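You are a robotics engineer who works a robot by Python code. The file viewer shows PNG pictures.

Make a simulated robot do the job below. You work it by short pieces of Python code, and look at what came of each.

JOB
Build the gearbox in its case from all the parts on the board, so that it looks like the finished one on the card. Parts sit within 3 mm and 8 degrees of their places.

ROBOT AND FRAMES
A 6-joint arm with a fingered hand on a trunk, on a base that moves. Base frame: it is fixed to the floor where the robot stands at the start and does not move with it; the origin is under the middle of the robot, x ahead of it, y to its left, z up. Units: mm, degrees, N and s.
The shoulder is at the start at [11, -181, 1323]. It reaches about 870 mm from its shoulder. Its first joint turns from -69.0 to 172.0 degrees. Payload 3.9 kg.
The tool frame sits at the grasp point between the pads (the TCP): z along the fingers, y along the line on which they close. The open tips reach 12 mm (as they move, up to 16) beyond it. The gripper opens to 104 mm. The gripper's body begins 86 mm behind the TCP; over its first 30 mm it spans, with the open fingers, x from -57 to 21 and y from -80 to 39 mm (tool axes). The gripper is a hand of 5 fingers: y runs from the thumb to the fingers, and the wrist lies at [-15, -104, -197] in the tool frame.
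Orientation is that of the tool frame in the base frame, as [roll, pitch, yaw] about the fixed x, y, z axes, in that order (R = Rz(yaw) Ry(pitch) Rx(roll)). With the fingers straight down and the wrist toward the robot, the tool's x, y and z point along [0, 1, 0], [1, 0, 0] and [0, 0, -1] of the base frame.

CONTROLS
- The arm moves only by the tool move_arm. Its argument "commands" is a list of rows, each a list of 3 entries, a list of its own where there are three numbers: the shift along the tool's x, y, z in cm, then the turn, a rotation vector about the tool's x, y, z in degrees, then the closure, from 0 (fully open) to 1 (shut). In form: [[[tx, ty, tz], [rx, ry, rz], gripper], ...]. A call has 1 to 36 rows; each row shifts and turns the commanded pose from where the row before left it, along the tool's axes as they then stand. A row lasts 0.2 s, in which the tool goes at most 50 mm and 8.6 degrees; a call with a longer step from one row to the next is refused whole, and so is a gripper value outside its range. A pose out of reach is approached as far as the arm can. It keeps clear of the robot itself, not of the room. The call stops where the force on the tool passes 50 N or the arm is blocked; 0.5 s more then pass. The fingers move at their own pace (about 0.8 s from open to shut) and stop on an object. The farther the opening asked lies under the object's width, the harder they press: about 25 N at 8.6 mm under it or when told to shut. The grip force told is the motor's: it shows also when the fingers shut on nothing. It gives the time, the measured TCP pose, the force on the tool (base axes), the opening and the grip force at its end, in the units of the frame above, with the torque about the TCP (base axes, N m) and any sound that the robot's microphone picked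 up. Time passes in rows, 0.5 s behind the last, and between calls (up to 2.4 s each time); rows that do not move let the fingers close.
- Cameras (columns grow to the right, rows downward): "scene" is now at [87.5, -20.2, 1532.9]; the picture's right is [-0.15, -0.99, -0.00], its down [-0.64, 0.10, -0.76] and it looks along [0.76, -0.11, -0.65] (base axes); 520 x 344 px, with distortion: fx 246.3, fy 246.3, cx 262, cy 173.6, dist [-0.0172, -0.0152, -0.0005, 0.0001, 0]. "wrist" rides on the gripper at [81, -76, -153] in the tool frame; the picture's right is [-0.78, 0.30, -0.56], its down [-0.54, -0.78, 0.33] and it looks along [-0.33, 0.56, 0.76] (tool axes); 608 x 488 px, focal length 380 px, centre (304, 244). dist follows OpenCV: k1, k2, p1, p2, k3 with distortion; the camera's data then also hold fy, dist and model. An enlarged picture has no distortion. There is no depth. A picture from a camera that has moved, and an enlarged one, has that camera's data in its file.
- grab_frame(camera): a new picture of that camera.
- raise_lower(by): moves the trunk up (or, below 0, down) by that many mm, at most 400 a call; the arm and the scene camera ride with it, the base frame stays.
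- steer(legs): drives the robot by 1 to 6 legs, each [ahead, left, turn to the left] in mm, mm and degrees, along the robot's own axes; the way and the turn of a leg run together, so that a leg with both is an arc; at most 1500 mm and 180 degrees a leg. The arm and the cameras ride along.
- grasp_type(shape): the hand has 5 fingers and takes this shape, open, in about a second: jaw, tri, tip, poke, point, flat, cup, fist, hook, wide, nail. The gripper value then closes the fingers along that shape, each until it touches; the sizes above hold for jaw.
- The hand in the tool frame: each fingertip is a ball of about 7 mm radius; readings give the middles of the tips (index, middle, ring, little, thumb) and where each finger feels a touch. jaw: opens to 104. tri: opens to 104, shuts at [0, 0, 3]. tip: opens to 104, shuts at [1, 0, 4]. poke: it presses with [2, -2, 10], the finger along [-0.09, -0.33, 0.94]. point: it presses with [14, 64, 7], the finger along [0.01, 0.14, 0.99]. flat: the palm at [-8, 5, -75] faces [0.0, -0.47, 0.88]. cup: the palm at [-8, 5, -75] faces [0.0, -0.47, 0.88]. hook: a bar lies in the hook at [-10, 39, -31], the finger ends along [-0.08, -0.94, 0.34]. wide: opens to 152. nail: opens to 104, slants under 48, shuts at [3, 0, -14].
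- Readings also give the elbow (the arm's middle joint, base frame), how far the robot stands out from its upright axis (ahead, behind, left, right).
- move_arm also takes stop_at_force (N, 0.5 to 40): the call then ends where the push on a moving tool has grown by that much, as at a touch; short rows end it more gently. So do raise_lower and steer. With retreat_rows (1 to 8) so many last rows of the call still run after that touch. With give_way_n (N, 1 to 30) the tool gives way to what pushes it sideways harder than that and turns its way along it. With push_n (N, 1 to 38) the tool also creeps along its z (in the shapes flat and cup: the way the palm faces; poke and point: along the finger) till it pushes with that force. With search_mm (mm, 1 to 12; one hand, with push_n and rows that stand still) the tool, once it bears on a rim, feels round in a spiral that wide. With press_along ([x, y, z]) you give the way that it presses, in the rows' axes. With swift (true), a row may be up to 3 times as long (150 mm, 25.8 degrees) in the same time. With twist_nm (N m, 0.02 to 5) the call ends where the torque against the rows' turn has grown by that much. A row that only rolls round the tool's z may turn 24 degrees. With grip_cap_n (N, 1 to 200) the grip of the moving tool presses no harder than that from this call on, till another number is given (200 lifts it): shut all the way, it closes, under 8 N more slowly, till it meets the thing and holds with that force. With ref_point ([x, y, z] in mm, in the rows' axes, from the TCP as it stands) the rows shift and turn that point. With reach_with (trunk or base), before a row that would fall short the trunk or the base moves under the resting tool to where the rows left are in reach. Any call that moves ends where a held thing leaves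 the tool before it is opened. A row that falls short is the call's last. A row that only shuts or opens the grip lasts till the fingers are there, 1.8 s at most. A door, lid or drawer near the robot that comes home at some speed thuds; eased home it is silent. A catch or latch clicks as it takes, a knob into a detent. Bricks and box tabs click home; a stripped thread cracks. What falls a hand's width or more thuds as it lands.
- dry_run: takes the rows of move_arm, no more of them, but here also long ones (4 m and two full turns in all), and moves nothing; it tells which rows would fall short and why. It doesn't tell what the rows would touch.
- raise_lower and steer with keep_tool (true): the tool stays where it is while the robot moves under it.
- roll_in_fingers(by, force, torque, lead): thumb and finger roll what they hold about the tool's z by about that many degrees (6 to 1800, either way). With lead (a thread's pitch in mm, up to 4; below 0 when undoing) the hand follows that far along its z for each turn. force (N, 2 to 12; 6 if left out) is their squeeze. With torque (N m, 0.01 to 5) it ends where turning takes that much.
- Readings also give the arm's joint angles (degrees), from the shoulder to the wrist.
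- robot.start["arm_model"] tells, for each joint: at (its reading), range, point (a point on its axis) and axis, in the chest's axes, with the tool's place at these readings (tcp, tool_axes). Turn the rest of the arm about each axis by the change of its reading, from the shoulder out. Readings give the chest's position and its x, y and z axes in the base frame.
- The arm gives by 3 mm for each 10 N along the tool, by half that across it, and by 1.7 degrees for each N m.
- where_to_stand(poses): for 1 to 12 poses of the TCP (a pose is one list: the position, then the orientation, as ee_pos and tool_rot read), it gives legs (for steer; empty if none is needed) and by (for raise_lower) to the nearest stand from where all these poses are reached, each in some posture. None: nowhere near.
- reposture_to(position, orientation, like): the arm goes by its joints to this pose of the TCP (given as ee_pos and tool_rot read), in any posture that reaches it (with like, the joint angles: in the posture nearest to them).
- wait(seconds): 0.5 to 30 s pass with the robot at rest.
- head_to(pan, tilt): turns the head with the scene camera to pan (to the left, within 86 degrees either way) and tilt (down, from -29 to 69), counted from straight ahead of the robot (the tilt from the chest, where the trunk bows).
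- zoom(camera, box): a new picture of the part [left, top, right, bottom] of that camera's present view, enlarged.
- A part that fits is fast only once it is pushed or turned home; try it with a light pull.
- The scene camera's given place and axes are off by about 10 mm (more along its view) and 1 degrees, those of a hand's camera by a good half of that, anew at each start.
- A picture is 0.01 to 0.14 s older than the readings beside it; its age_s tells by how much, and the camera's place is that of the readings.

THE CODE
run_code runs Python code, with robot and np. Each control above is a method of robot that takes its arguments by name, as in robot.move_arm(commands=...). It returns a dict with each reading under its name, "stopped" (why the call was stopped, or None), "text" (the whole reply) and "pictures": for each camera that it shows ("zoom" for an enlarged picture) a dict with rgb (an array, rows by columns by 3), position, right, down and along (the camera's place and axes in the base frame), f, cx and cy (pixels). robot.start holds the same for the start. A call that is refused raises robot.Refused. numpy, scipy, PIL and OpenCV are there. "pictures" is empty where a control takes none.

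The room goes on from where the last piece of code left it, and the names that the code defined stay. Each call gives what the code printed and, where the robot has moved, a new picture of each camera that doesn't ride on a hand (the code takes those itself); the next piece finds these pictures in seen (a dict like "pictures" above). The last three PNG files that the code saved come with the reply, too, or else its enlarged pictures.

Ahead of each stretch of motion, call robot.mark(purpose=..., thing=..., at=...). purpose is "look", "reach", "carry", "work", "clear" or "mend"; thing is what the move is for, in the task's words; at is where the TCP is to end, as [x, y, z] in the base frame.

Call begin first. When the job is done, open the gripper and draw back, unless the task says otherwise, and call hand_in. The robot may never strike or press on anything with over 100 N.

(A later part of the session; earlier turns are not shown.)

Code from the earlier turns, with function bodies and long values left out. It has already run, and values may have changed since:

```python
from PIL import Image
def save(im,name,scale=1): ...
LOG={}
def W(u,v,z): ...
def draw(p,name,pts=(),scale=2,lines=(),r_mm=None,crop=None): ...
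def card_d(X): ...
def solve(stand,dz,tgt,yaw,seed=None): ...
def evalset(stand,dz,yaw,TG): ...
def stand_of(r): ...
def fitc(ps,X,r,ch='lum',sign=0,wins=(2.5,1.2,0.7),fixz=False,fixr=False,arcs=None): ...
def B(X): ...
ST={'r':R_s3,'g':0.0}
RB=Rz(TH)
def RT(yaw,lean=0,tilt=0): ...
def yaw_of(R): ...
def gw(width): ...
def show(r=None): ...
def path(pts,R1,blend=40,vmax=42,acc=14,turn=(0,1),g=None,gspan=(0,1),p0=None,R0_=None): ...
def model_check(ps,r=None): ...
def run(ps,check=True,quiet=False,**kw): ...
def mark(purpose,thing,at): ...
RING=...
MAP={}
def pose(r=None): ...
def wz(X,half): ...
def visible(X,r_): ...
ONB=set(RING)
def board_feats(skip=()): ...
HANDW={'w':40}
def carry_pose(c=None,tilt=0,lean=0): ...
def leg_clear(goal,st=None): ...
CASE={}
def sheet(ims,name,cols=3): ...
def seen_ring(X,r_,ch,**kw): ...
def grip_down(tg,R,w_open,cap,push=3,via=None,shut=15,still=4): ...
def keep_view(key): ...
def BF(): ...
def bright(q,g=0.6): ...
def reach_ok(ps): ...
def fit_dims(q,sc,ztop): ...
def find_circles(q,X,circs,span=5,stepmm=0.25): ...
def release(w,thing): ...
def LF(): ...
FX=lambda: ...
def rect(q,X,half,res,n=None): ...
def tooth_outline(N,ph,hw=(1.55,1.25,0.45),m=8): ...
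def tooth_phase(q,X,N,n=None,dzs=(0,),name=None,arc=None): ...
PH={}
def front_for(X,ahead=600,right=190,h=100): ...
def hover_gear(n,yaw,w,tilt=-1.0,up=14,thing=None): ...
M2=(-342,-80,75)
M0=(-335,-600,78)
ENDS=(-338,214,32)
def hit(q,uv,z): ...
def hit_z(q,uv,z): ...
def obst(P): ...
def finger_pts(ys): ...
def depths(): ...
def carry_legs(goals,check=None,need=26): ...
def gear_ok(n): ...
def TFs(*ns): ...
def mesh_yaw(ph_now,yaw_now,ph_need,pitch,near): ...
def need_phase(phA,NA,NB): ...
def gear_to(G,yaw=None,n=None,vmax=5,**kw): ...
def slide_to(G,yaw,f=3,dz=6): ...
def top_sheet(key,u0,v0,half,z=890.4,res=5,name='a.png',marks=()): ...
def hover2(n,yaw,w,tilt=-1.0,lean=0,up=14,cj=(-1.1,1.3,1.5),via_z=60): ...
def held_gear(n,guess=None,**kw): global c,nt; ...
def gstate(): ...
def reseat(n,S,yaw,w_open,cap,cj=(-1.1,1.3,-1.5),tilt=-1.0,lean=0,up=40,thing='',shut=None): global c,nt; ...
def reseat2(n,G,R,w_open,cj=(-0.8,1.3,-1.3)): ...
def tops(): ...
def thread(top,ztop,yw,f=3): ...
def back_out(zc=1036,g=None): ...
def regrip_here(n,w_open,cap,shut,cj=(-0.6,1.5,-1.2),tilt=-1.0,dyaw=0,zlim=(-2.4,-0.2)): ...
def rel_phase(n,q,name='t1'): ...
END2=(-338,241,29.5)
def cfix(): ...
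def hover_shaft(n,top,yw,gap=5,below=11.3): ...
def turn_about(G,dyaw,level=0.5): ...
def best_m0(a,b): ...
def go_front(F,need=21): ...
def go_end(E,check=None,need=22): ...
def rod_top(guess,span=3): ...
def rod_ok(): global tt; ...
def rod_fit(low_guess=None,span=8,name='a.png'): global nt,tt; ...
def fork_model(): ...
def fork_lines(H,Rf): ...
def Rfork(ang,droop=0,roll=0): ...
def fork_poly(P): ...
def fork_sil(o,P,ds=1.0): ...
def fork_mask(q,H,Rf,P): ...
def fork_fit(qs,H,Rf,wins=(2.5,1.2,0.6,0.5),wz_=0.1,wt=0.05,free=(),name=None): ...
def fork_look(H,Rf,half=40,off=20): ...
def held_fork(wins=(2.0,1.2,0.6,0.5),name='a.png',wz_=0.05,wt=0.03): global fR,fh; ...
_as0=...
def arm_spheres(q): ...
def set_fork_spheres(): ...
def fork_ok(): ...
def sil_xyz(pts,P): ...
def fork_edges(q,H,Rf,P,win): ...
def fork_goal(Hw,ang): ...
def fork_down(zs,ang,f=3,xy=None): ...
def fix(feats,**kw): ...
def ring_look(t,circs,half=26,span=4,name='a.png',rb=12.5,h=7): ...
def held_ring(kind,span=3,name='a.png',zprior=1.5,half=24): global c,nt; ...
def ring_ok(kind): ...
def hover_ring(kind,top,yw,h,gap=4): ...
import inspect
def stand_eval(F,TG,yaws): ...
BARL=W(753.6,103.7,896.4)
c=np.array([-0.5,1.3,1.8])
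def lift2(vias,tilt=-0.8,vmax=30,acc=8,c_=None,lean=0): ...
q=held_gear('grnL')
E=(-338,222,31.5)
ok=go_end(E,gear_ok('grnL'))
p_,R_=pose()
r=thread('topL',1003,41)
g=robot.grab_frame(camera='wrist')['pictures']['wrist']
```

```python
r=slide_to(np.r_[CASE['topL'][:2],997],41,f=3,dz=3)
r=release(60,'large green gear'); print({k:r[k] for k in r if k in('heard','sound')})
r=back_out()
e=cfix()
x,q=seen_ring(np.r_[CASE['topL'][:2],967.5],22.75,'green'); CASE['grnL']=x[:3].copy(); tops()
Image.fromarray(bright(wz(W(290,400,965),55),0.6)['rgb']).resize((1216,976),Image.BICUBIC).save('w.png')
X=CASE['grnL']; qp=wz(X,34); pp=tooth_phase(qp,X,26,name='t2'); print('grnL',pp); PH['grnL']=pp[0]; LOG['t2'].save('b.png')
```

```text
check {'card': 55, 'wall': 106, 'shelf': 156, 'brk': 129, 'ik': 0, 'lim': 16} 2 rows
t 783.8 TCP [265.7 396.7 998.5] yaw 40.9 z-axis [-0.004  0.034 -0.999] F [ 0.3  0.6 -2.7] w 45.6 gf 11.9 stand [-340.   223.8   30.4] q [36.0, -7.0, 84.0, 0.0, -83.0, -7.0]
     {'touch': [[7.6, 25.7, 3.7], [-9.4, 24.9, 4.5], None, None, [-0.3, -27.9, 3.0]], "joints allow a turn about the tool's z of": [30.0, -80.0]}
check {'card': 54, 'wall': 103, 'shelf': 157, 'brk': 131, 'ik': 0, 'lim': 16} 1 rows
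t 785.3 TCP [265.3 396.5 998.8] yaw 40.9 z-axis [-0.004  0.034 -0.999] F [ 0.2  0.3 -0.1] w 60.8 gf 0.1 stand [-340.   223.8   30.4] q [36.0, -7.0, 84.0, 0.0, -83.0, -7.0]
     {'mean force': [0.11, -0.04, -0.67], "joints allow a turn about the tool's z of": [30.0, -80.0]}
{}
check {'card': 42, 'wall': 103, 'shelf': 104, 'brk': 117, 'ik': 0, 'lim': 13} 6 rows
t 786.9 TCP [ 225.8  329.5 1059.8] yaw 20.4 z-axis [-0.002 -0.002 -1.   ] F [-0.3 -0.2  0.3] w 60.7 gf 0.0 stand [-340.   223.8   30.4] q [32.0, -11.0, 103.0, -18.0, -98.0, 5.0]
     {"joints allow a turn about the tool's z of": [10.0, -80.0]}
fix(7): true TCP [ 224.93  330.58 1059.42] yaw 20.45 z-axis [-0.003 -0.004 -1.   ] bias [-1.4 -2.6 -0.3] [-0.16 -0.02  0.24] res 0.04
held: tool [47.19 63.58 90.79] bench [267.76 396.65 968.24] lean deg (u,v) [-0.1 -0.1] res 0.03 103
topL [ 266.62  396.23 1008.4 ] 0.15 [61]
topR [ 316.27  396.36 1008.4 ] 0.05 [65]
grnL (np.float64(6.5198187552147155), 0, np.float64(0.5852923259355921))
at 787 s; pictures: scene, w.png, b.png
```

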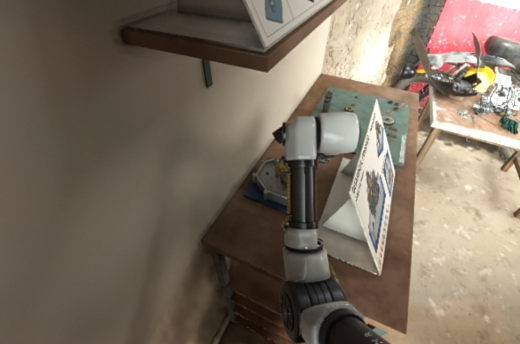

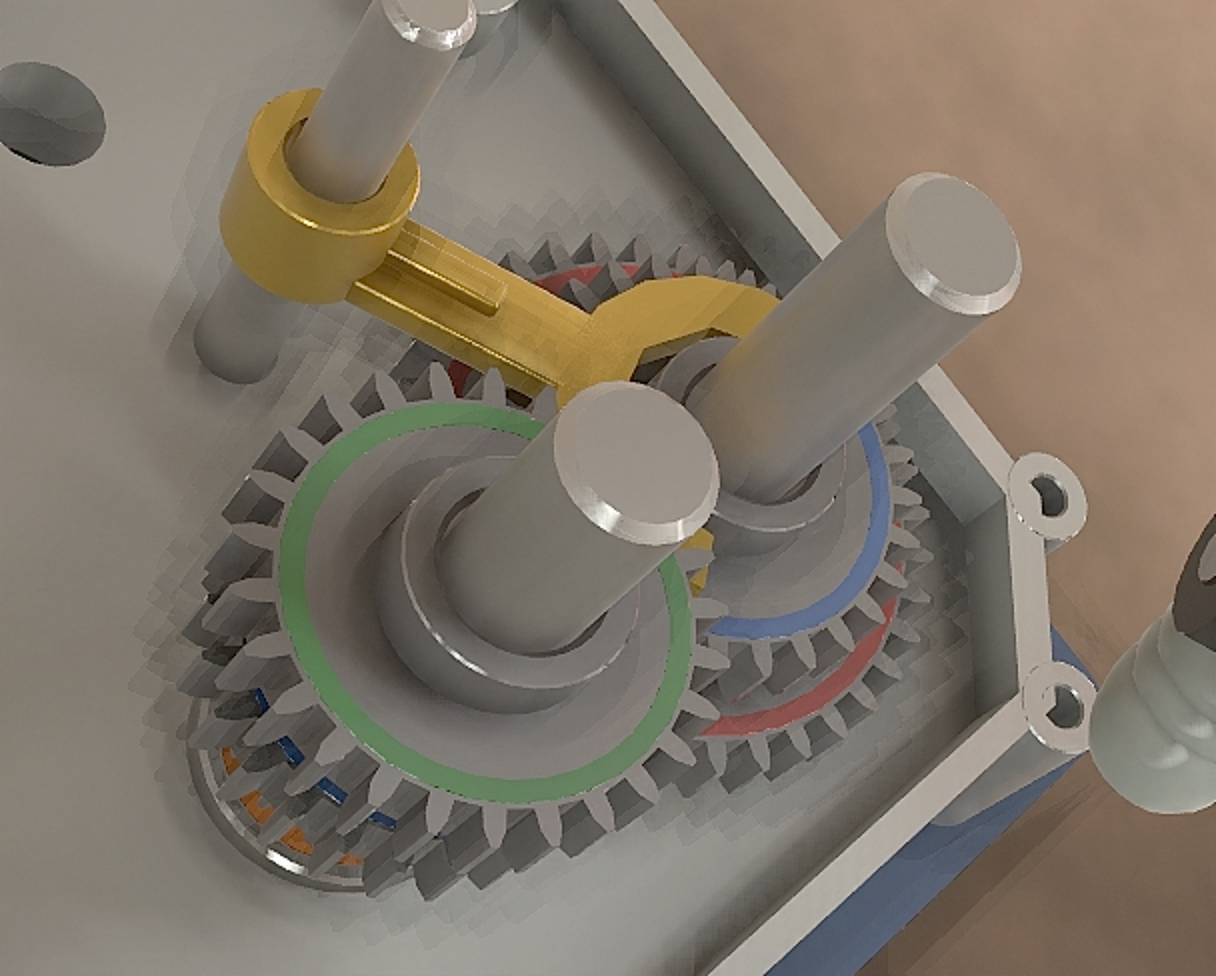

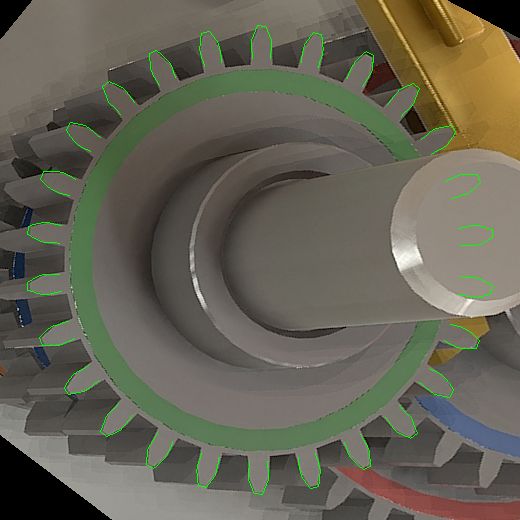

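```python
HANDW['w']=60
def search2(TGs,us,vs,hs,yaws,q2min=-7,top=8):
    out=[]
    for u in us:
      for v in vs:
        for h in hs:
            F=(u,v,h); best=[]
            for TG in TGs:
                o=[]
                for y in yaws:
                    e=evalset(F,0,y,TG)
                    if e and e[3][1]>q2min and e[3][2]>35: o.append((min(e[0],60),-abs(y-h),y,e[0],[int(x) for x in e[3]]))
                best.append(max(o) if o else None)
            if all(best):
                dc=leg_clear(F,np.array(M0,float))[0]
                out.append((min(min(b[0] for b in best),dc['card']),F,dc['card'],[(b[2],b[3],b[4]) for b in best]))
    out.sort(key=lambda x:-x[0])
    for o in out[:top]: print(o)
search2([[(616,148,903),(616,148,960)]],(600,660,720,780),(-400,-440),(105,115,125),(110,125,140,155))
```

```text
(40, (780, -440, 125), 40, [(125, 42, [24, -4, 84, -4, -71, 0])])
(32, (600, -440, 105), 32, [(125, 42, [24, -4, 87, 9, -76, -19])])
(32, (720, -440, 115), 45, [(140, 32, [27, -4, 83, 11, -76, -24])])
(25, (660, -440, 105), 56, [(155, 25, [33, -5, 75, 23, -82, -46])])
(23, (720, -400, 115), 23, [(155, 25, [23, -4, 90, 20, -84, -36])])
(16, (660, -440, 115), 16, [(110, 49, [20, -5, 90, -8, -73, 5])])
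(15, (780, -400, 125), 15, [(140, 32, [20, -3, 93, 6, -77, -14])])
(8, (600, -400, 105), 8, [(125, 42, [17, -6, 97, 6, -79, -19])])
at 787 s; pictures: none, as the robot has not moved
```

```python
search2([[(616,148,903),(616,148,960)],[(753.6,103.7,906)]],(540,570,600,640),(-450,-475,-500),(97,102,107),(105,112,120),q2min=-6,top=10)
```

```text
(50, (540, -500, 102), 64, [(105, 50, [32, -2, 72, 0, -67, -3]), (105, 186, [20, 18, 89, 20, -72, -3])])
(50, (570, -500, 102), 75, [(105, 50, [33, -5, 70, -4, -66, -1]), (105, 186, [21, 13, 89, 15, -73, -3])])
(50, (570, -500, 107), 53, [(105, 50, [30, 0, 75, -1, -68, 2]), (105, 186, [15, 21, 94, 19, -72, 3])])
(50, (600, -500, 107), 66, [(105, 50, [31, -3, 73, -5, -67, 3]), (105, 186, [17, 15, 93, 14, -73, 3])])
(48, (570, -475, 102), 58, [(112, 48, [29, -5, 78, 2, -70, -9]), (105, 186, [16, 13, 95, 15, -74, -2])])
(47, (600, -475, 107), 47, [(105, 50, [27, -5, 80, -6, -69, 3]), (105, 186, [12, 16, 99, 14, -74, 5])])
(46, (540, -475, 102), 46, [(105, 50, [27, -3, 79, -1, -70, -2]), (105, 186, [15, 19, 95, 20, -73, -1])])
(45, (540, -450, 97), 52, [(120, 45, [28, -5, 81, 9, -74, -22]), (105, 186, [16, 12, 97, 16, -76, -6])])
(45, (540, -475, 97), 68, [(120, 45, [32, -5, 73, 10, -71, -22]), (105, 186, [20, 11, 91, 16, -74, -8])])
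(45, (540, -500, 97), 85, [(120, 45, [38, -4, 65, 11, -68, -23]), (105, 186, [25, 11, 84, 16, -72, -9])])
at 787 s; pictures: none, as the robot has not moved
```

```python
CUR='grnS'; F=(560,-492,102)
mark('reach','small green gear',MAP['grnS']+[0,0,1.5])
ok=go_front(F); print(ok); show()
e=fix(board_feats()); keep_view('h21')
top_sheet('h21',650,150,110,z=896.4,res=4,marks=[(616.2,148.5,26),(753.6,103.7,13)])
cj=np.array((-0.8,1.3,1.8))
for yaw in (105,110,116):
    R=RT(yaw,0,0.5); tg=MAP['grnS']-R@cj
    ps=path([tg+[0,0,60],tg],R,g=gw(62)); t=BARL+[0,0,12.5]
    ps2=ps+path([tg+[0,0,30],t+[0,0,30],t-[0,0,4]],R,p0=tg,R0_=R,vmax=30,acc=8)
    print(yaw,len(ps2),reach_ok(ps2),model_check(ps2))
```

```text
drove [-249.1, -187.2, 44.59] -> [-245.4, -191.9, 45.3] stand [-334.3  -79.6   75.7] clear {'card': 50, 'wall': 89, 'brk': 114, 'shelf': 100, 'base': 56, 'basewall': 33, 'shafts': 320} t 789.6  {} gf 0.1
drove [-507.0, -117.7, 2.29] -> [-485.4, -115.0, 1.7] stand [-335.3 -578.4   77.4] clear {'card': 69, 'wall': 86, 'brk': 166, 'shelf': 107, 'base': 60, 'basewall': 67, 'shafts': 560} t 792.8  {} gf 0.1
drove [91.7, -901.7, 24.59] -> [95.5, -896.9, 23.6] stand [ 556.5 -495.9  101. ] clear {'card': 64, 'wall': 404, 'brk': 544, 'shelf': 322, 'base': 208, 'basewall': 69, 'shafts': 259} t 798.3  {} gf 0.1
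True
t 798.3 TCP [ 640.    67.8 1060.6] yaw 90.7 z-axis [ 0.004 -0.009 -1.   ] F [-0.5  0.2  0.2] w 60.7 gf 0.1 stand [ 556.5 -495.9  101. ] q [32.0, -12.0, 103.0, -18.0, -98.0, 5.0]
fix(1): true TCP [ 637.94   64.99 1066.63] yaw 90.71 z-axis [ 0.004 -0.007 -1.   ] bias [-1.5 -6.8  7.3] [ 0.07 -0.04  0.01] res 0.17
   fix rejected
105 16 True {'card': 51, 'wall': 337, 'shelf': 333, 'brk': 597, 'ik': 0, 'lim': 13}
110 16 True {'card': 50, 'wall': 338, 'shelf': 333, 'brk': 596, 'ik': 0, 'lim': 13}
116 16 True {'card': 49, 'wall': 339, 'shelf': 333, 'brk': 595, 'ik': 0, 'lim': 13}
at 798 s; pictures: scene, a.png
```

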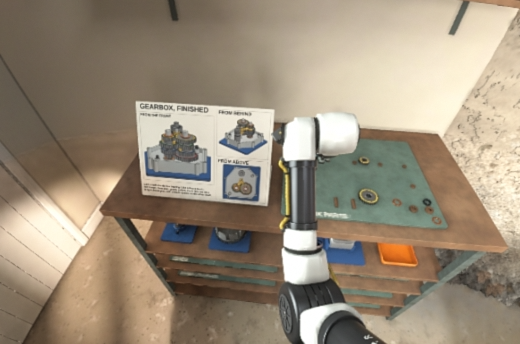

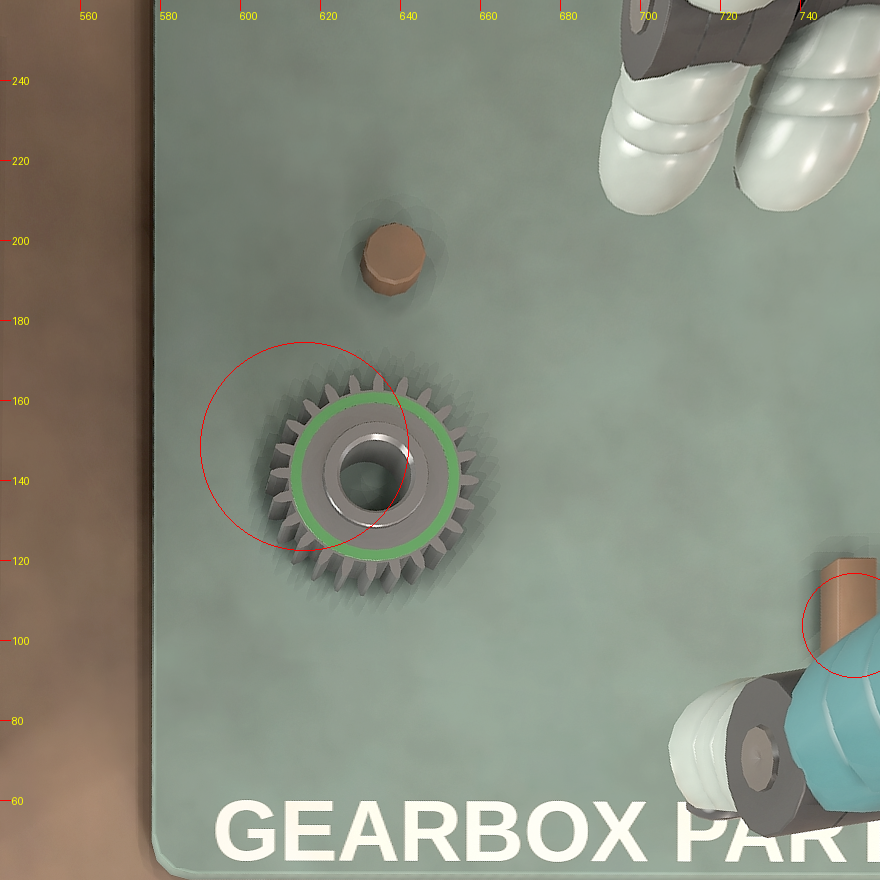

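```python
X=W(633,139.5,901.5); q=wz(X,36); X=find_circles(q,X,[(0,20.75,'green',-1)],6)
f=fitc([q],X,20.75,'green',-1,wins=(1.5,1,0.6),fixz=True); print(B(f[0]),f[1:]); MAP['grnS']=f[0]
print(ONB,[ (n,visible(MAP[n],RING[n][0])) for n in ONB])
R,tg=hover2('grnS',112,62,tilt=0.5,cj=(-0.8,1.3,1.8))
Image.fromarray(bright(wz(MAP['grnS'],52),0.8)['rgb']).resize((912,732),Image.BICUBIC).save('w.png')
```

```text
[632.51294137 138.56046502 901.50000002] (np.float64(20.707175429618182), 0.02616745633515194, [90])
{'grnS', 'yelL', 'yelS', 'wash2', 'wash1'} [('grnS', np.True_), ('yelL', np.False_), ('yelS', np.False_), ('wash2', np.False_), ('wash1', np.False_)]
check {'card': 63, 'wall': 348, 'shelf': 333, 'brk': 609, 'ik': 0, 'lim': 13} 8 rows
t 800.3 TCP [634.3 139.6 915.9] yaw 112.1 z-axis [ 0.007 -0.007 -1.   ] F [-0.7  0.1  0.4] w 62.2 gf 0.1 stand [ 556.4 -496.   101. ] q [33.0, -2.0, 75.0, 5.0, -71.0, -11.0]
     {"joints allow a turn about the tool's z of": [100.0, -60.0]}
fix(1): true TCP [634.87 137.45 916.07] yaw 112.11 z-axis [ 0.006 -0.007 -1.   ] bias [ 1.2 -6.1  1.5] [-0.01  0.01  0.  ] res 0.03
grnS moved [0.01 0.   0.  ] r 20.749
tips [[8.0, 37.8, 4.5], [-9.2, 37.5, 4.1], [-25.2, -7.2, -54.4], [-35.8, -7.6, -62.2], [-0.2, -38.4, 2.7]]
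at 800 s; pictures: scene, w.png
```

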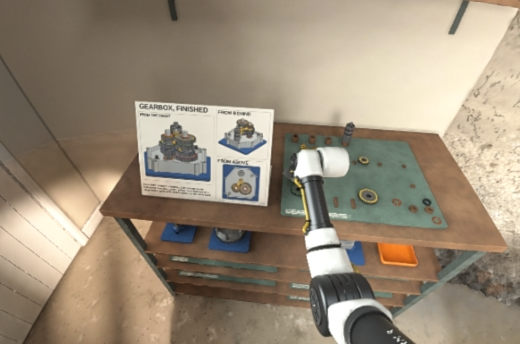

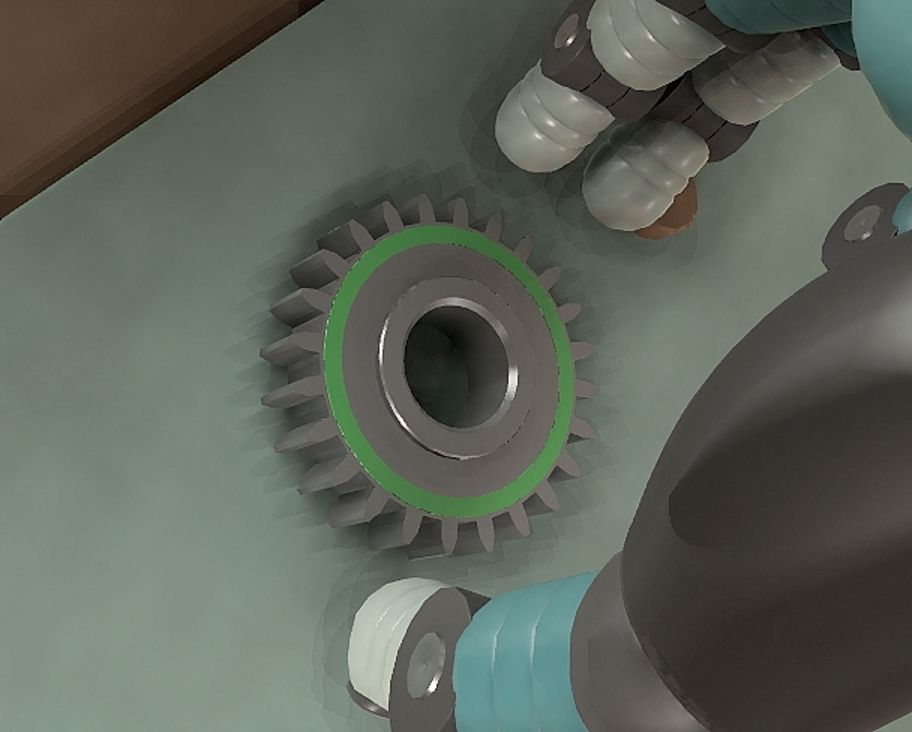

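```python
r=grip_down(tg,R,58,cap=13,push=6,shut=37.5,still=3)
c=np.array([-0.5,1.3,1.8]); q=held_gear('grnS'); depths(); t_=r.get('touch')
assert t_[0] and t_[1] and t_[4] and c[2]<3.2
ONB.discard('grnS'); HANDW['w']=46
mark('carry','small green gear: to the bar for a deeper grip',BARL+[0,0,13])
R,G=reseat('grnS',BARL+RB@[-0.5,-1.5,0],110,56,13,up=26,tilt=-0.3); depths()
e=fix(board_feats()); q=held_gear('grnS')
p_,R_=pose(); draw(bright(wz(G,48),0.8),'a.png',lines=[np.array([W(748.6,86,896.4),W(758.6,86,896.4),W(758.6,121.5,896.4),W(748.6,121.5,896.4),W(748.6,86,896.4)])],scale=1.5)
```

```text
check {'card': 66, 'wall': 347, 'shelf': 375, 'brk': 625, 'ik': 0, 'lim': 21} 7 rows
t 802.2 TCP [631.6 138.1 903.4] yaw 112.0 z-axis [-0.007 -0.001 -1.   ] F [0.9 0.2 4.7] w 46.6 gf 4.8 stand [ 556.4 -496.   101. ] q [32.0, -2.0, 73.0, 5.0, -68.0, -11.0]
     {'mean force': [0.53, 0.27, 6.82], 'touch': [[11.6, 30.4, 11.4], [-9.6, 23.3, 6.0], None, None, [2.1, -32.5, 8.1]], "joints allow a turn about the tool's z of": [100.0, -60.0]}
tips [[8.5, 28.9, 4.9], [-8.7, 28.2, 4.5], [-25.2, -7.2, -54.4], [-35.8, -7.6, -62.2], [-0.2, -33.5, 2.7]]
held: tool [-0.84  0.19  1.57] bench [632.25 138.59 901.8 ] lean (u,v) [ 0.1 -0.1]
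touch depth/radius [(11.7, 33.7), (6.4, 26.3), None, None, (8.4, 31.4)] tilt in tool [ 0.4 -0.1]
check {'card': 66, 'wall': 352, 'shelf': 367, 'brk': 624, 'ik': 0, 'lim': 22} 9 rows
t 804.4 TCP [752.1 100.6 910.6] yaw 110.1 z-axis [ 0.001  0.    -1.   ] F [ 0.9 -0.8  2.7] w 41.9 gf 12.5 stand [ 556.4 -496.   101. ] q [22.0, 14.0, 88.0, 20.0, -74.0, -10.0]
     {'touch': [[9.4, 21.7, 4.6], [-8.8, 22.4, 3.7], None, None, [-0.2, -27.5, 3.2]], "joints allow a turn about the tool's z of": [130.0, -80.0]}
held: tool [-1.38 -0.29  0.95] bench [753.54 100.82 909.63] lean (u,v) [-0.  -0.1]
touch depth/radius [(5.6, 25.4), (4.7, 25.5), None, None, (4.1, 25.8)] tilt in tool [-0.  -0.1]
   no features
held: tool [-1.36 -0.3   0.93] bench [753.53 100.81 909.64] lean (u,v) [-0.  -0.1]
at 804 s; pictures: scene, a.png
```

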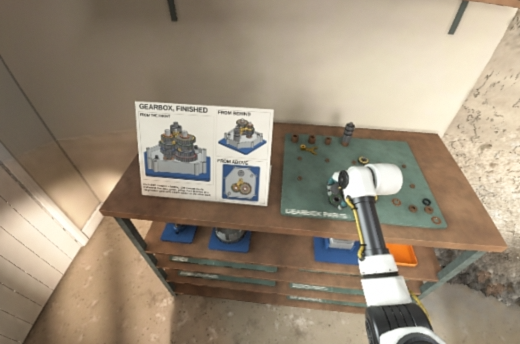

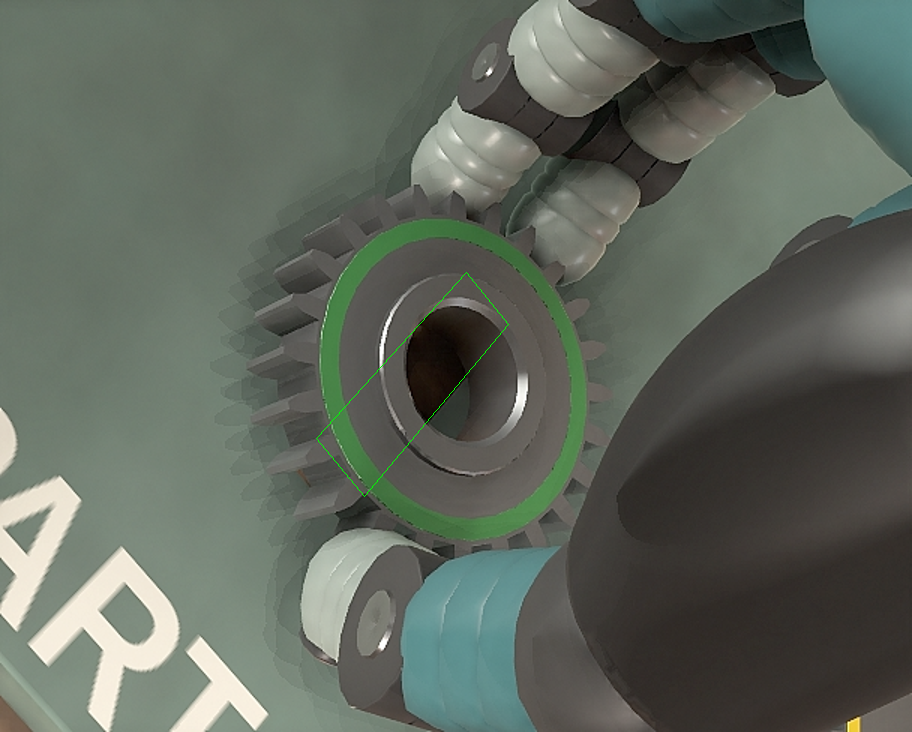

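```python
def regrip2(n,w_open,cap,shut,cj=(-0.6,1.2,-1.2),tilt=-1.0,zlim=(-2.4,-0.2),dz=1.0):
    p_,R_=pose(); G=p_+R_@c; R=RT(yaw_of(R_),0,tilt); cj=np.array(cj,float); t2=G-R@cj+[0,0,dz]
    r=run([(p_,R_,gw(w_open)),(t2,R,gw(w_open))],quiet=True); q=held_gear(n,cj)
    if not(zlim[0]<c[2]<zlim[1]) or abs(c[0]-cj[0])>1.5:
        p_,R_=pose(); t2=p_+R_@c-R@cj; r=run([(t2,R,gw(w_open))],quiet=True); q=held_gear(n,cj)
    if zlim[0]-0.3<c[2]<zlim[1]+0.5 and abs(c[0]-cj[0])<1.8:
        p_,R_=pose(); r=run([(p_,R_,gw(shut))],grip_cap_n=cap); q=held_gear(n); depths(); return q
    print('NOT CLOSED'); return None
q=regrip2('grnS',56,13,37.5)
assert q is not None
mark('carry','small green gear',np.r_[CASE['topR'][:2],970])
r=lift2([([[0,0,70]],(0.25,1)),([[0,0,25],[10,40,70]],(0.4,1))]); q=held_gear('grnS'); depths(); rp=rel_phase('grnS',q)
save(bright(q,0.8)['rgb'],'a.png',1.3); LOG['t1'].save('b.png')
```

```text
held: tool [-0.4   1.78 -2.17] bench [754.91 100.21 910.86] lean (u,v) [-0. -0.]
check {'card': 184, 'wall': 393, 'shelf': 413, 'brk': 740, 'ik': 0, 'lim': 39} 1 rows
t 807.7 TCP [754.9  98.5 908.6] yaw 110.1 z-axis [-0.003  0.012 -1.   ] F [-0.3 -0.2  0.3] w 43.7 gf 12.8 stand [ 556.4 -496.   101. ] q [21.0, 14.0, 89.0, 20.0, -72.0, -9.0]
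     {'mean force': [0.1, 0.23, -0.19], 'touch': [[7.4, 24.1, 3.6], [-9.0, 24.3, 4.0], None, None, [0.0, -24.6, 3.6]], "joints allow a turn about the tool's z of": [140.0, -80.0]}
held: tool [-0.98  1.38 -2.26] bench [755.33 100.13 910.84] lean (u,v) [-0. -0.]
touch depth/radius [(7.5, 25.4), (7.9, 26.0), None, None, (8.1, 24.5)] tilt in tool [-0.   0.7]
via [[0, 0, 70]] (0.25, 1)
check {'card': 104, 'wall': 393, 'shelf': 331, 'brk': 632, 'ik': 0, 'lim': 13} 10 rows
t 810.1 TCP [ 641.1   71.4 1058.5] yaw 90.7 z-axis [-0.     0.019 -1.   ] F [ 0.   0.7 -0.7] w 42.6 gf 13.3 stand [ 556.4 -496.   101. ] q [32.0, -11.0, 102.0, -17.0, -96.0, 5.0]
     {'touch': [[8.4, 24.5, 3.6], [-8.8, 23.9, 3.8], None, None, [0.1, -25.8, 3.0]], "joints allow a turn about the tool's z of": [10.0, -90.0]}
held: tool [-1.17  1.05 -2.07] bench [ 642.26   72.42 1060.56] lean (u,v) [ 0.6 -0.3]
touch depth/radius [(7.3, 26.4), (7.4, 25.8), None, None, (7.3, 25.4)] tilt in tool [-0.5  0.8]
phase 8.33 yaw 90.71 rel 7.62 score 0.45
at 810 s; pictures: scene, a.png, b.png
```

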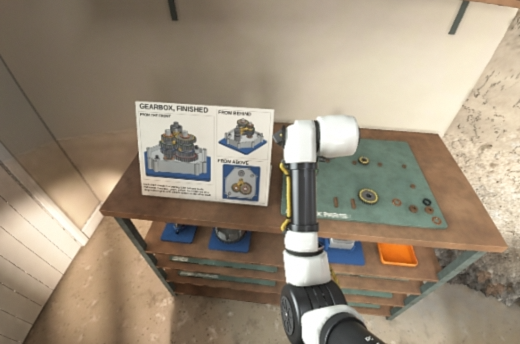

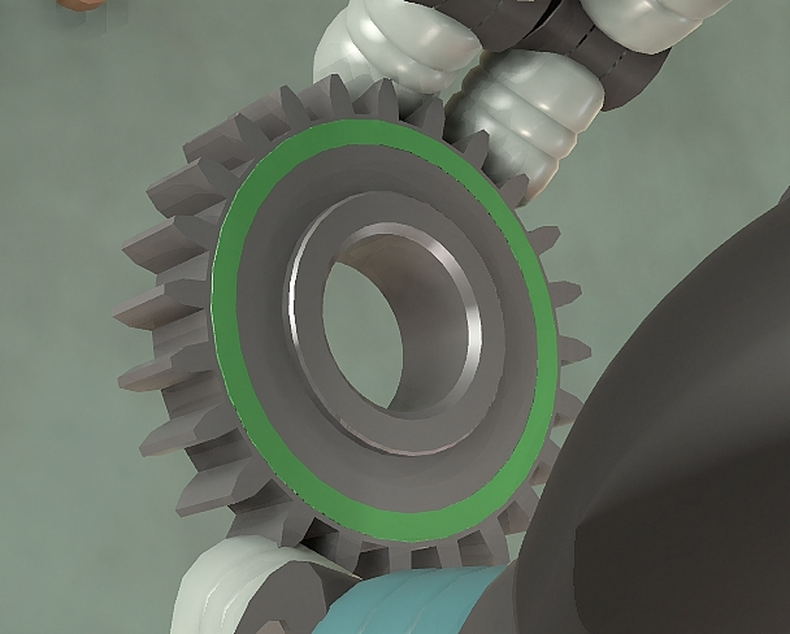

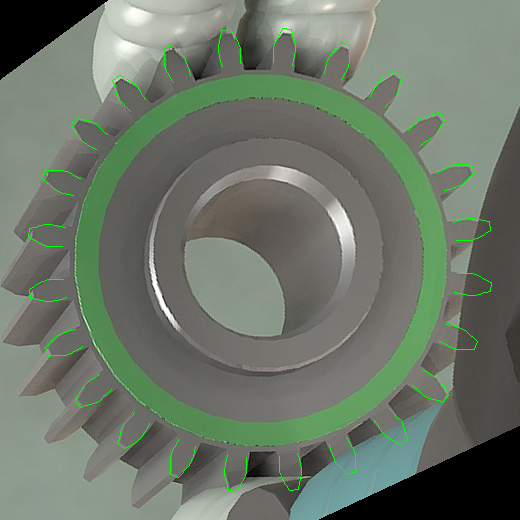

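```python
need=need_phase(PH['grnL'],26,24); yw=mesh_yaw(rp,0,need,15,52); print(need,yw)
for st in [(-338,214,32),(-338,241,29.5),(-338,255,28),(-338,270,26),(-338,255,30),(-338,241,32),(-325,255,28)]:
    print(st,[ (y,(evalset(st,0,y,[(316,396,1030),(316,396,1000),(316,396,969)]) or [None]*3)[1:3]) for y in (38,53)],leg_clear(st,np.array(M2,float))[0])
```

```text
0.4368630151840591 52.81383961156219
(-338, 214, 32) [(38, (20, {'card': 26, 'wall': 109, 'shelf': 127, 'brk': 115})), (53, (23, {'card': 0, 'wall': 102, 'shelf': 118, 'brk': 141}))] {'card': 54, 'wall': 91, 'brk': 114, 'shelf': 105, 'base': 54, 'basewall': 36, 'shafts': 322}
(-338, 241, 29.5) [(38, (20, {'card': 33, 'wall': 109, 'shelf': 126, 'brk': 115})), (53, (23, {'card': 7, 'wall': 102, 'shelf': 117, 'brk': 141}))] {'card': 57, 'wall': 90, 'brk': 106, 'shelf': 105, 'base': 54, 'basewall': 27, 'shafts': 317}
(-338, 255, 28) [(38, (19, {'card': 37, 'wall': 109, 'shelf': 125, 'brk': 115})), (53, (23, {'card': 11, 'wall': 102, 'shelf': 116, 'brk': 141}))] {'card': 57, 'wall': 89, 'brk': 104, 'shelf': 105, 'base': 54, 'basewall': 13, 'shafts': 314}
(-338, 270, 26) [(38, (19, {'card': 42, 'wall': 109, 'shelf': 124, 'brk': 115})), (53, (22, {'card': 16, 'wall': 102, 'shelf': 115, 'brk': 141}))] {'card': 54, 'wall': 89, 'brk': 103, 'shelf': 105, 'base': 54, 'basewall': -2, 'shafts': 313}
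(-338, 255, 30) [(38, (22, {'card': 34, 'wall': 109, 'shelf': 126, 'brk': 115})), (53, (25, {'card': 8, 'wall': 102, 'shelf': 117, 'brk': 141}))] {'card': 75, 'wall': 86, 'brk': 91, 'shelf': 104, 'base': 54, 'basewall': 13, 'shafts': 316}
(-338, 241, 32) [(38, (23, {'card': 29, 'wall': 109, 'shelf': 127, 'brk': 115})), (53, (26, {'card': 3, 'wall': 102, 'shelf': 118, 'brk': 141}))] {'card': 79, 'wall': 86, 'brk': 90, 'shelf': 104, 'base': 54, 'basewall': 27, 'shafts': 320}
(-325, 255, 28) [(38, (18, {'card': 38, 'wall': 109, 'shelf': 125, 'brk': 115})), (53, (22, {'card': 12, 'wall': 102, 'shelf': 117, 'brk': 141}))] {'card': 58, 'wall': 88, 'brk': 101, 'shelf': 105, 'base': 41, 'basewall': 13, 'shafts': 302}
at 810 s; pictures: none, as the robot has not moved
```

```python
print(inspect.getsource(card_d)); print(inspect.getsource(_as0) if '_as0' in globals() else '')
for st in [(-338,241,29.5),(-338,248,27),(-338,245,25),(-345,245,27),(-360,245,27)]:
  for dz in (0,50):
    o=solve(st,dz,(316,396,972),53,[20,0,85,-15,-72,25]); S=o[2]; d=card_d(S[:,:3])-S[:,3]; i=d.argmin()
    print(st,dz,round(d[i],1),i,len(S),S[i].round(),o[0].round(),leg_clear(st,np.array(M2,float))[0] if dz==0 else '')
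print(ST['r']['text'][:1500])
```

```text
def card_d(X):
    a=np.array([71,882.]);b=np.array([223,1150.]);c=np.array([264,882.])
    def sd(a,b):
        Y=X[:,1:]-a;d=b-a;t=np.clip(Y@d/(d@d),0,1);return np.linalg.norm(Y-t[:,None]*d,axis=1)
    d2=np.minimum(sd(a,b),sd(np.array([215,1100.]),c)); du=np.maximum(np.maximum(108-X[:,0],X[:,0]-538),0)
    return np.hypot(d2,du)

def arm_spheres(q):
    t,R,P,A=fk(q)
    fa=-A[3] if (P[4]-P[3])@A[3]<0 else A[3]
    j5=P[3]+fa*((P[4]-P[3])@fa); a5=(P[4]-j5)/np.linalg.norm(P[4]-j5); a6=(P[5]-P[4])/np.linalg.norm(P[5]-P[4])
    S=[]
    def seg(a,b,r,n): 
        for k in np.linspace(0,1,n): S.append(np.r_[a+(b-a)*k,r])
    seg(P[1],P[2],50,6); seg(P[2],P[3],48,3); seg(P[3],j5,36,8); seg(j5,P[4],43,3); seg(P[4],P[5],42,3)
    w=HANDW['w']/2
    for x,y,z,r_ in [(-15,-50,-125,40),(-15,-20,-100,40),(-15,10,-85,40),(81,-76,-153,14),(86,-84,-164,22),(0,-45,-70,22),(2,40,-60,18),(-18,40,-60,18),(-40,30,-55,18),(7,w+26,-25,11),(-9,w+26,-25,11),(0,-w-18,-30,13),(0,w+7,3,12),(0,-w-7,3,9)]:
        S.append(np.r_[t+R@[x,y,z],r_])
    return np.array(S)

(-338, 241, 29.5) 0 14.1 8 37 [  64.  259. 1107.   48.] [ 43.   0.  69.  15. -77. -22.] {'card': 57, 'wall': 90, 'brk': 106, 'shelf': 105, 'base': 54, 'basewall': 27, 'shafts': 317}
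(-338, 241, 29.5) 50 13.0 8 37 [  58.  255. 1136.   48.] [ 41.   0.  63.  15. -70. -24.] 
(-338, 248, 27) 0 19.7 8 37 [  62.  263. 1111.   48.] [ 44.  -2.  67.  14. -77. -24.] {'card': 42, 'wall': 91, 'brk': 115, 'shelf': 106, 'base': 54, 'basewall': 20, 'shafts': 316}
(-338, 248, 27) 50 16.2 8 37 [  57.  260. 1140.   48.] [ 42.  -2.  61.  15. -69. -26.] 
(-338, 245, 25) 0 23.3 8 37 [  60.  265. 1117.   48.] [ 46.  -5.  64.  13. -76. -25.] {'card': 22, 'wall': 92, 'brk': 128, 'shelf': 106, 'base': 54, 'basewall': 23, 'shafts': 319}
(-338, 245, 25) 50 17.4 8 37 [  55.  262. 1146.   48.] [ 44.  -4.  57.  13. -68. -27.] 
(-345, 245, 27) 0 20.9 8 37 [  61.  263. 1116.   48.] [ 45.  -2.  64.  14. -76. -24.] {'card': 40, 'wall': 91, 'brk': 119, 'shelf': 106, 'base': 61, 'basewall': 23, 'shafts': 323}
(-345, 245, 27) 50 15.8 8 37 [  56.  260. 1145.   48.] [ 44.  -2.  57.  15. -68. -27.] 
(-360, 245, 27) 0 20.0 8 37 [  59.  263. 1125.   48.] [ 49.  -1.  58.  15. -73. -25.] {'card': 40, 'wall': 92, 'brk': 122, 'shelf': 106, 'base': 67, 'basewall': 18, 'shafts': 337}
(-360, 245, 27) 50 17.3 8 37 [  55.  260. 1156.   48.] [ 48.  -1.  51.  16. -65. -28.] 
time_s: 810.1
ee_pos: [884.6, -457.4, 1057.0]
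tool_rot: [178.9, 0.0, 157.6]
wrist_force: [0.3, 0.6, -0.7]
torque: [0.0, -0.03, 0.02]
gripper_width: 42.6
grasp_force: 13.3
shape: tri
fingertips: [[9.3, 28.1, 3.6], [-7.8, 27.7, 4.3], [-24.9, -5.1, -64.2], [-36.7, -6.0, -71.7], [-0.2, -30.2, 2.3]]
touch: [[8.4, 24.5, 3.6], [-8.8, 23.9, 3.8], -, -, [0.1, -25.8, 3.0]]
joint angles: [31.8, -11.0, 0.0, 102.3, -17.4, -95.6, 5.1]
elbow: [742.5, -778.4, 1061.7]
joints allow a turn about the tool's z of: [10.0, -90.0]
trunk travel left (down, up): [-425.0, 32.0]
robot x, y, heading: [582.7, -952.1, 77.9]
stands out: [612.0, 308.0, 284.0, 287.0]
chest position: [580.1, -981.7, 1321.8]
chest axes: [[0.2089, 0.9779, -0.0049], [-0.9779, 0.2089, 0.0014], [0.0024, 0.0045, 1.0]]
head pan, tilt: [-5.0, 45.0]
at 810 s; pictures: none, as the robot has not moved
```

```python
END3=(-340,245,27.5)
ok=go_end(END3,gear_ok('grnS'),need=19); print(ok); show()
e=cfix(); tops()
q=held_gear('grnS'); rp=rel_phase('grnS',q)
x,qq=seen_ring(CASE['grnL'],22.75,'green'); X=x[:3]; qp=wz(X,34); pp=tooth_phase(qp,X,26,name='t2'); print('grnL',pp); PH['grnL']=pp[0]
need=need_phase(PH['grnL'],26,24); yw=mesh_yaw(rp,0,need,15,52); st=stand_of(ST['r']); print(need,yw)
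for y,z in ((42,1035),(42,1000),(yw,1000),(yw,985),(yw,970)): print(y,z,evalset(st,0,y,[(316,396,z)]))
sheet([LOG['t1'],LOG['t2']],'b.png',2)
```

```text
drove [-112.5, 896.5, -23.01] -> [-113.3, 886.0, -23.2] stand [-324.7 -599.4   77.8] clear {'card': 72, 'wall': 412, 'brk': 551, 'shelf': 325, 'base': 212, 'basewall': 69, 'shafts': 265} t 815.9  {} gf 12.7
held: tool [-0.32  1.45 -1.85] bench [ -16.   -108.19 1060.24] lean (u,v) [ 0.9 -0.7]
touch depth/radius [(7.0, 26.6), (7.4, 25.9), None, None, (7.4, 25.3)] tilt in tool [-0.9  0.9]
drove [500.9, 138.9, -2.81] -> [504.6, 137.0, -2.3] stand [-341.5  -76.9   75.5] clear {'card': 63, 'wall': 92, 'brk': 168, 'shelf': 115, 'base': 67, 'basewall': 62, 'shafts': 558} t 820.3  {} gf 13.4
held: tool [-0.85  0.97 -1.77] bench [ -15.05  400.99 1058.96] lean (u,v) [ 0.2 -0.2]
touch depth/radius [(7.2, 25.7), (7.5, 25.3), None, None, (7.0, 25.2)] tilt in tool [-0.2  1. ]
drove [260.5, 205.1, -48.01] -> [265.2, 207.8, -48.9] stand [-336.6  249.9   26.6] clear {'card': 44, 'wall': 85, 'brk': 114, 'shelf': 105, 'base': 56, 'basewall': 23, 'shafts': 318} t 823.6  {} gf 12.7
held: tool [-0.75  1.1  -1.8 ] bench [ 241.85  316.7  1059.09] lean (u,v) [ 0.  -0.1]
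touch depth/radius [(8.2, 26.7), (7.3, 26.4), None, None, (7.1, 25.8)] tilt in tool [-0.   1.1]
True
t 823.6 TCP [ 235.8  321.6 1057.1] yaw 16.4 z-axis [ 0.018  0.007 -1.   ] F [ 0.1 -0.6 -1.6] w 42.1 gf 12.7 stand [-336.6  249.9   26.6] q [32.0, -11.0, 102.0, -17.0, -96.0, 5.0]
     {'touch': [[9.6, 24.5, 5.0], [-8.8, 24.4, 4.1], None, None, [-0.5, -26.2, 2.9]]}
fix(7): true TCP [ 238.23  321.48 1056.48] yaw 16.69 z-axis [ 0.02   0.005 -1.   ] bias [-1.2 -1.8  0.7] [-0.14 -0.12  0.28] res 0.04
topL [ 266.82  396.3  1008.4 ] 0.13 [54]
topR [ 316.38  396.38 1008.4 ] 0.05 [69]
held: tool [-0.77  1.13 -1.77] bench [ 239.5   321.06 1058.28] lean (u,v) [-0.1  0.1]
phase 9.33 yaw 16.69 rel 7.64 score 0.86
held: tool [63.69 48.01 89.09] bench [267.7  396.7  968.32] lean deg (u,v) [-0.1 -0.1] res 0.03 103
grnL (np.float64(6.537342566074979), 0, np.float64(0.5439011916202964))
0.4178788867521064 52.775470556248045
42 1035 (30, 18, {'card': 30, 'wall': 107, 'shelf': 117, 'brk': 119}, [46.0, -5.0, 74.0, 5.0, -84.0, -12.0])
42 1000 (37, 18, {'card': 37, 'wall': 107, 'shelf': 152, 'brk': 132}, [43.0, -5.0, 72.0, 5.0, -79.0, -13.0])
52.775470556248045 1000 (18, 21, {'card': 18, 'wall': 102, 'shelf': 145, 'brk': 147}, [45.0, -2.0, 70.0, 13.0, -81.0, -23.0])
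52.775470556248045 985 (21, 21, {'card': 21, 'wall': 102, 'shelf': 160, 'brk': 152}, [44.0, -2.0, 69.0, 13.0, -79.0, -23.0])
52.775470556248045 970 (21, 21, {'card': 21, 'wall': 102, 'shelf': 175, 'brk': 158}, [43.0, -2.0, 67.0, 14.0, -77.0, -24.0])
at 824 s; pictures: scene, b.png
```

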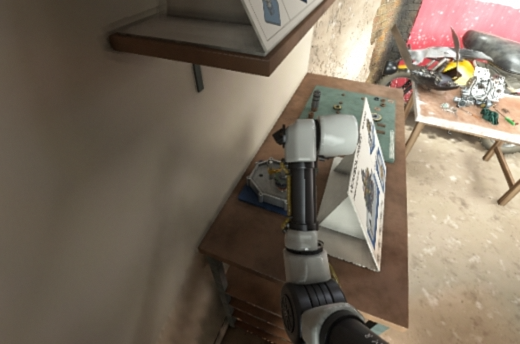

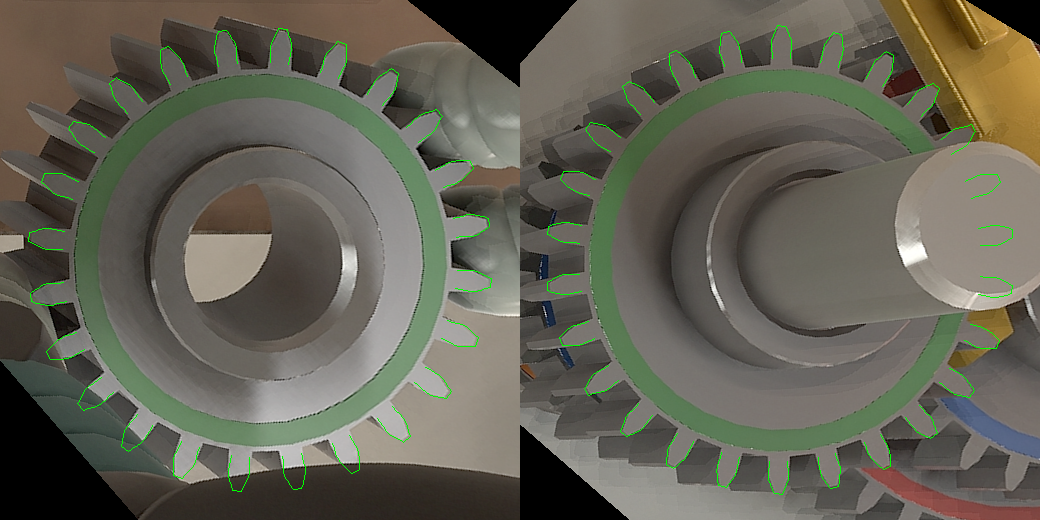

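```python
qg=hover_shaft('grnS','topR',46)
p_,R_=pose(); print('offset',(RB.T@(p_+R_@c-CASE['topR'])).round(2))
r=thread('topR',1001,46); assert not r['stopped']
e=cfix(); qg=held_gear('grnS'); rp=rel_phase('grnS',qg); yw=mesh_yaw(rp,0,need,15,52); print('yaw',yw)
assert 49<yw<56
Rl,tg=gear_to(W(316.6,396.6,981.5),yw)
r=run(path([tg],Rl,vmax=5,acc=5),stop_at_force=3)
e=cfix(); qg=held_gear('grnS'); depths(); rp=rel_phase('grnS',qg)
g=robot.grab_frame(camera='wrist')['pictures']['wrist']
Image.fromarray(bright(wz(W(295,397,972),45),0.6)['rgb']).resize((1216,976),Image.BICUBIC).save('w.png')
```

```text
check {'card': 26, 'wall': 105, 'shelf': 109, 'brk': 123, 'ik': 0, 'lim': 14} 7 rows
t 825.4 TCP [ 313.4  394.5 1023. ] yaw 46.3 z-axis [ 0.016  0.02  -1.   ] F [ 0.2 -0.7 -1.8] w 42.0 gf 13.4 stand [-336.6  249.8   26.6] q [45.0, -4.0, 75.0, 8.0, -82.0, -16.0]
     {'touch': [[9.0, 24.5, 4.6], [-9.6, 24.5, 4.0], None, None, [0.3, -26.0, 3.2]], "joints allow a turn about the tool's z of": [100.0, -60.0]}
fix(6): true TCP [ 312.85  393.76 1024.16] yaw 46.15 z-axis [ 0.018  0.02  -1.   ] bias [-1.7 -2.5  1.9] [-0.16 -0.18  0.14] res 0.04
held: tool [-1.14  1.11 -1.68] bench [ 314.41  393.74 1025.87] lean (u,v) [-0.4 -0.2]
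touch depth/radius [(7.7, 26.7), (7.1, 26.6), None, None, (7.3, 25.6)] tilt in tool [0.2 1.1]
offset [-1.97 -2.63 17.47]
check {'card': 27, 'wall': 105, 'shelf': 129, 'brk': 134, 'ik': 0, 'lim': 19} 6 rows
t 827.1 TCP [316.7 398.  999.7] yaw 45.7 z-axis [ 0.012  0.008 -1.   ] F [ 0.1 -0.1 -1.9] w 42.4 gf 12.6 stand [-336.6  249.8   26.6] q [44.0, -4.0, 70.0, 7.0, -78.0, -16.0]
     {'touch': [[8.4, 23.9, 3.8], [-8.9, 24.2, 2.5], None, None, [-1.1, -26.5, 2.4]], "joints allow a turn about the tool's z of": [100.0, -50.0]}
fix(4): true TCP [315.72 397.58 998.15] yaw 45.59 z-axis [ 0.011  0.008 -1.   ] bias [-2.7 -3.   0.4] [-0.2  -0.17  0.07] res 0.04
held: tool [-0.89  1.08 -1.63] bench [317.09 397.72 999.8 ] lean (u,v) [0.  0.5]
phase 8.42 yaw 45.59 rel 7.83 score 0.61
yaw 52.586309222140564
check {'card': 21, 'wall': 102, 'shelf': 156, 'brk': 142, 'ik': 0, 'lim': 20} 4 rows
t 829.3 TCP [314.3 398.1 980.5] yaw 52.7 z-axis [ 0.009  0.018 -1.   ] F [ 0.   1.5 -1.1] w 42.4 gf 12.8 stand [-336.6  249.9   26.6] q [44.0, -3.0, 68.0, 14.0, -77.0, -24.0]
     {'touch': [[9.4, 24.2, 4.1], [-9.4, 24.6, 3.4], None, None, [0.8, -26.2, 2.9]], "joints allow a turn about the tool's z of": [100.0, -40.0]}
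fix(5): true TCP [315.37 396.66 980.77] yaw 52.83 z-axis [ 0.008  0.02  -1.   ] bias [-1.7 -4.4  0.7] [-0.11 -0.11  0.23] res 0.04
held: tool [-0.84  1.09 -1.55] bench [316.68 396.99 982.34] lean (u,v) [-0.2  0. ]
touch depth/radius [(7.0, 26.4), (6.5, 26.7), None, None, (6.8, 25.8)] tilt in tool [0.5 1.1]
phase 0.53 yaw 52.83 rel 7.7 score 0.66
at 829 s; pictures: scene, w.png
```

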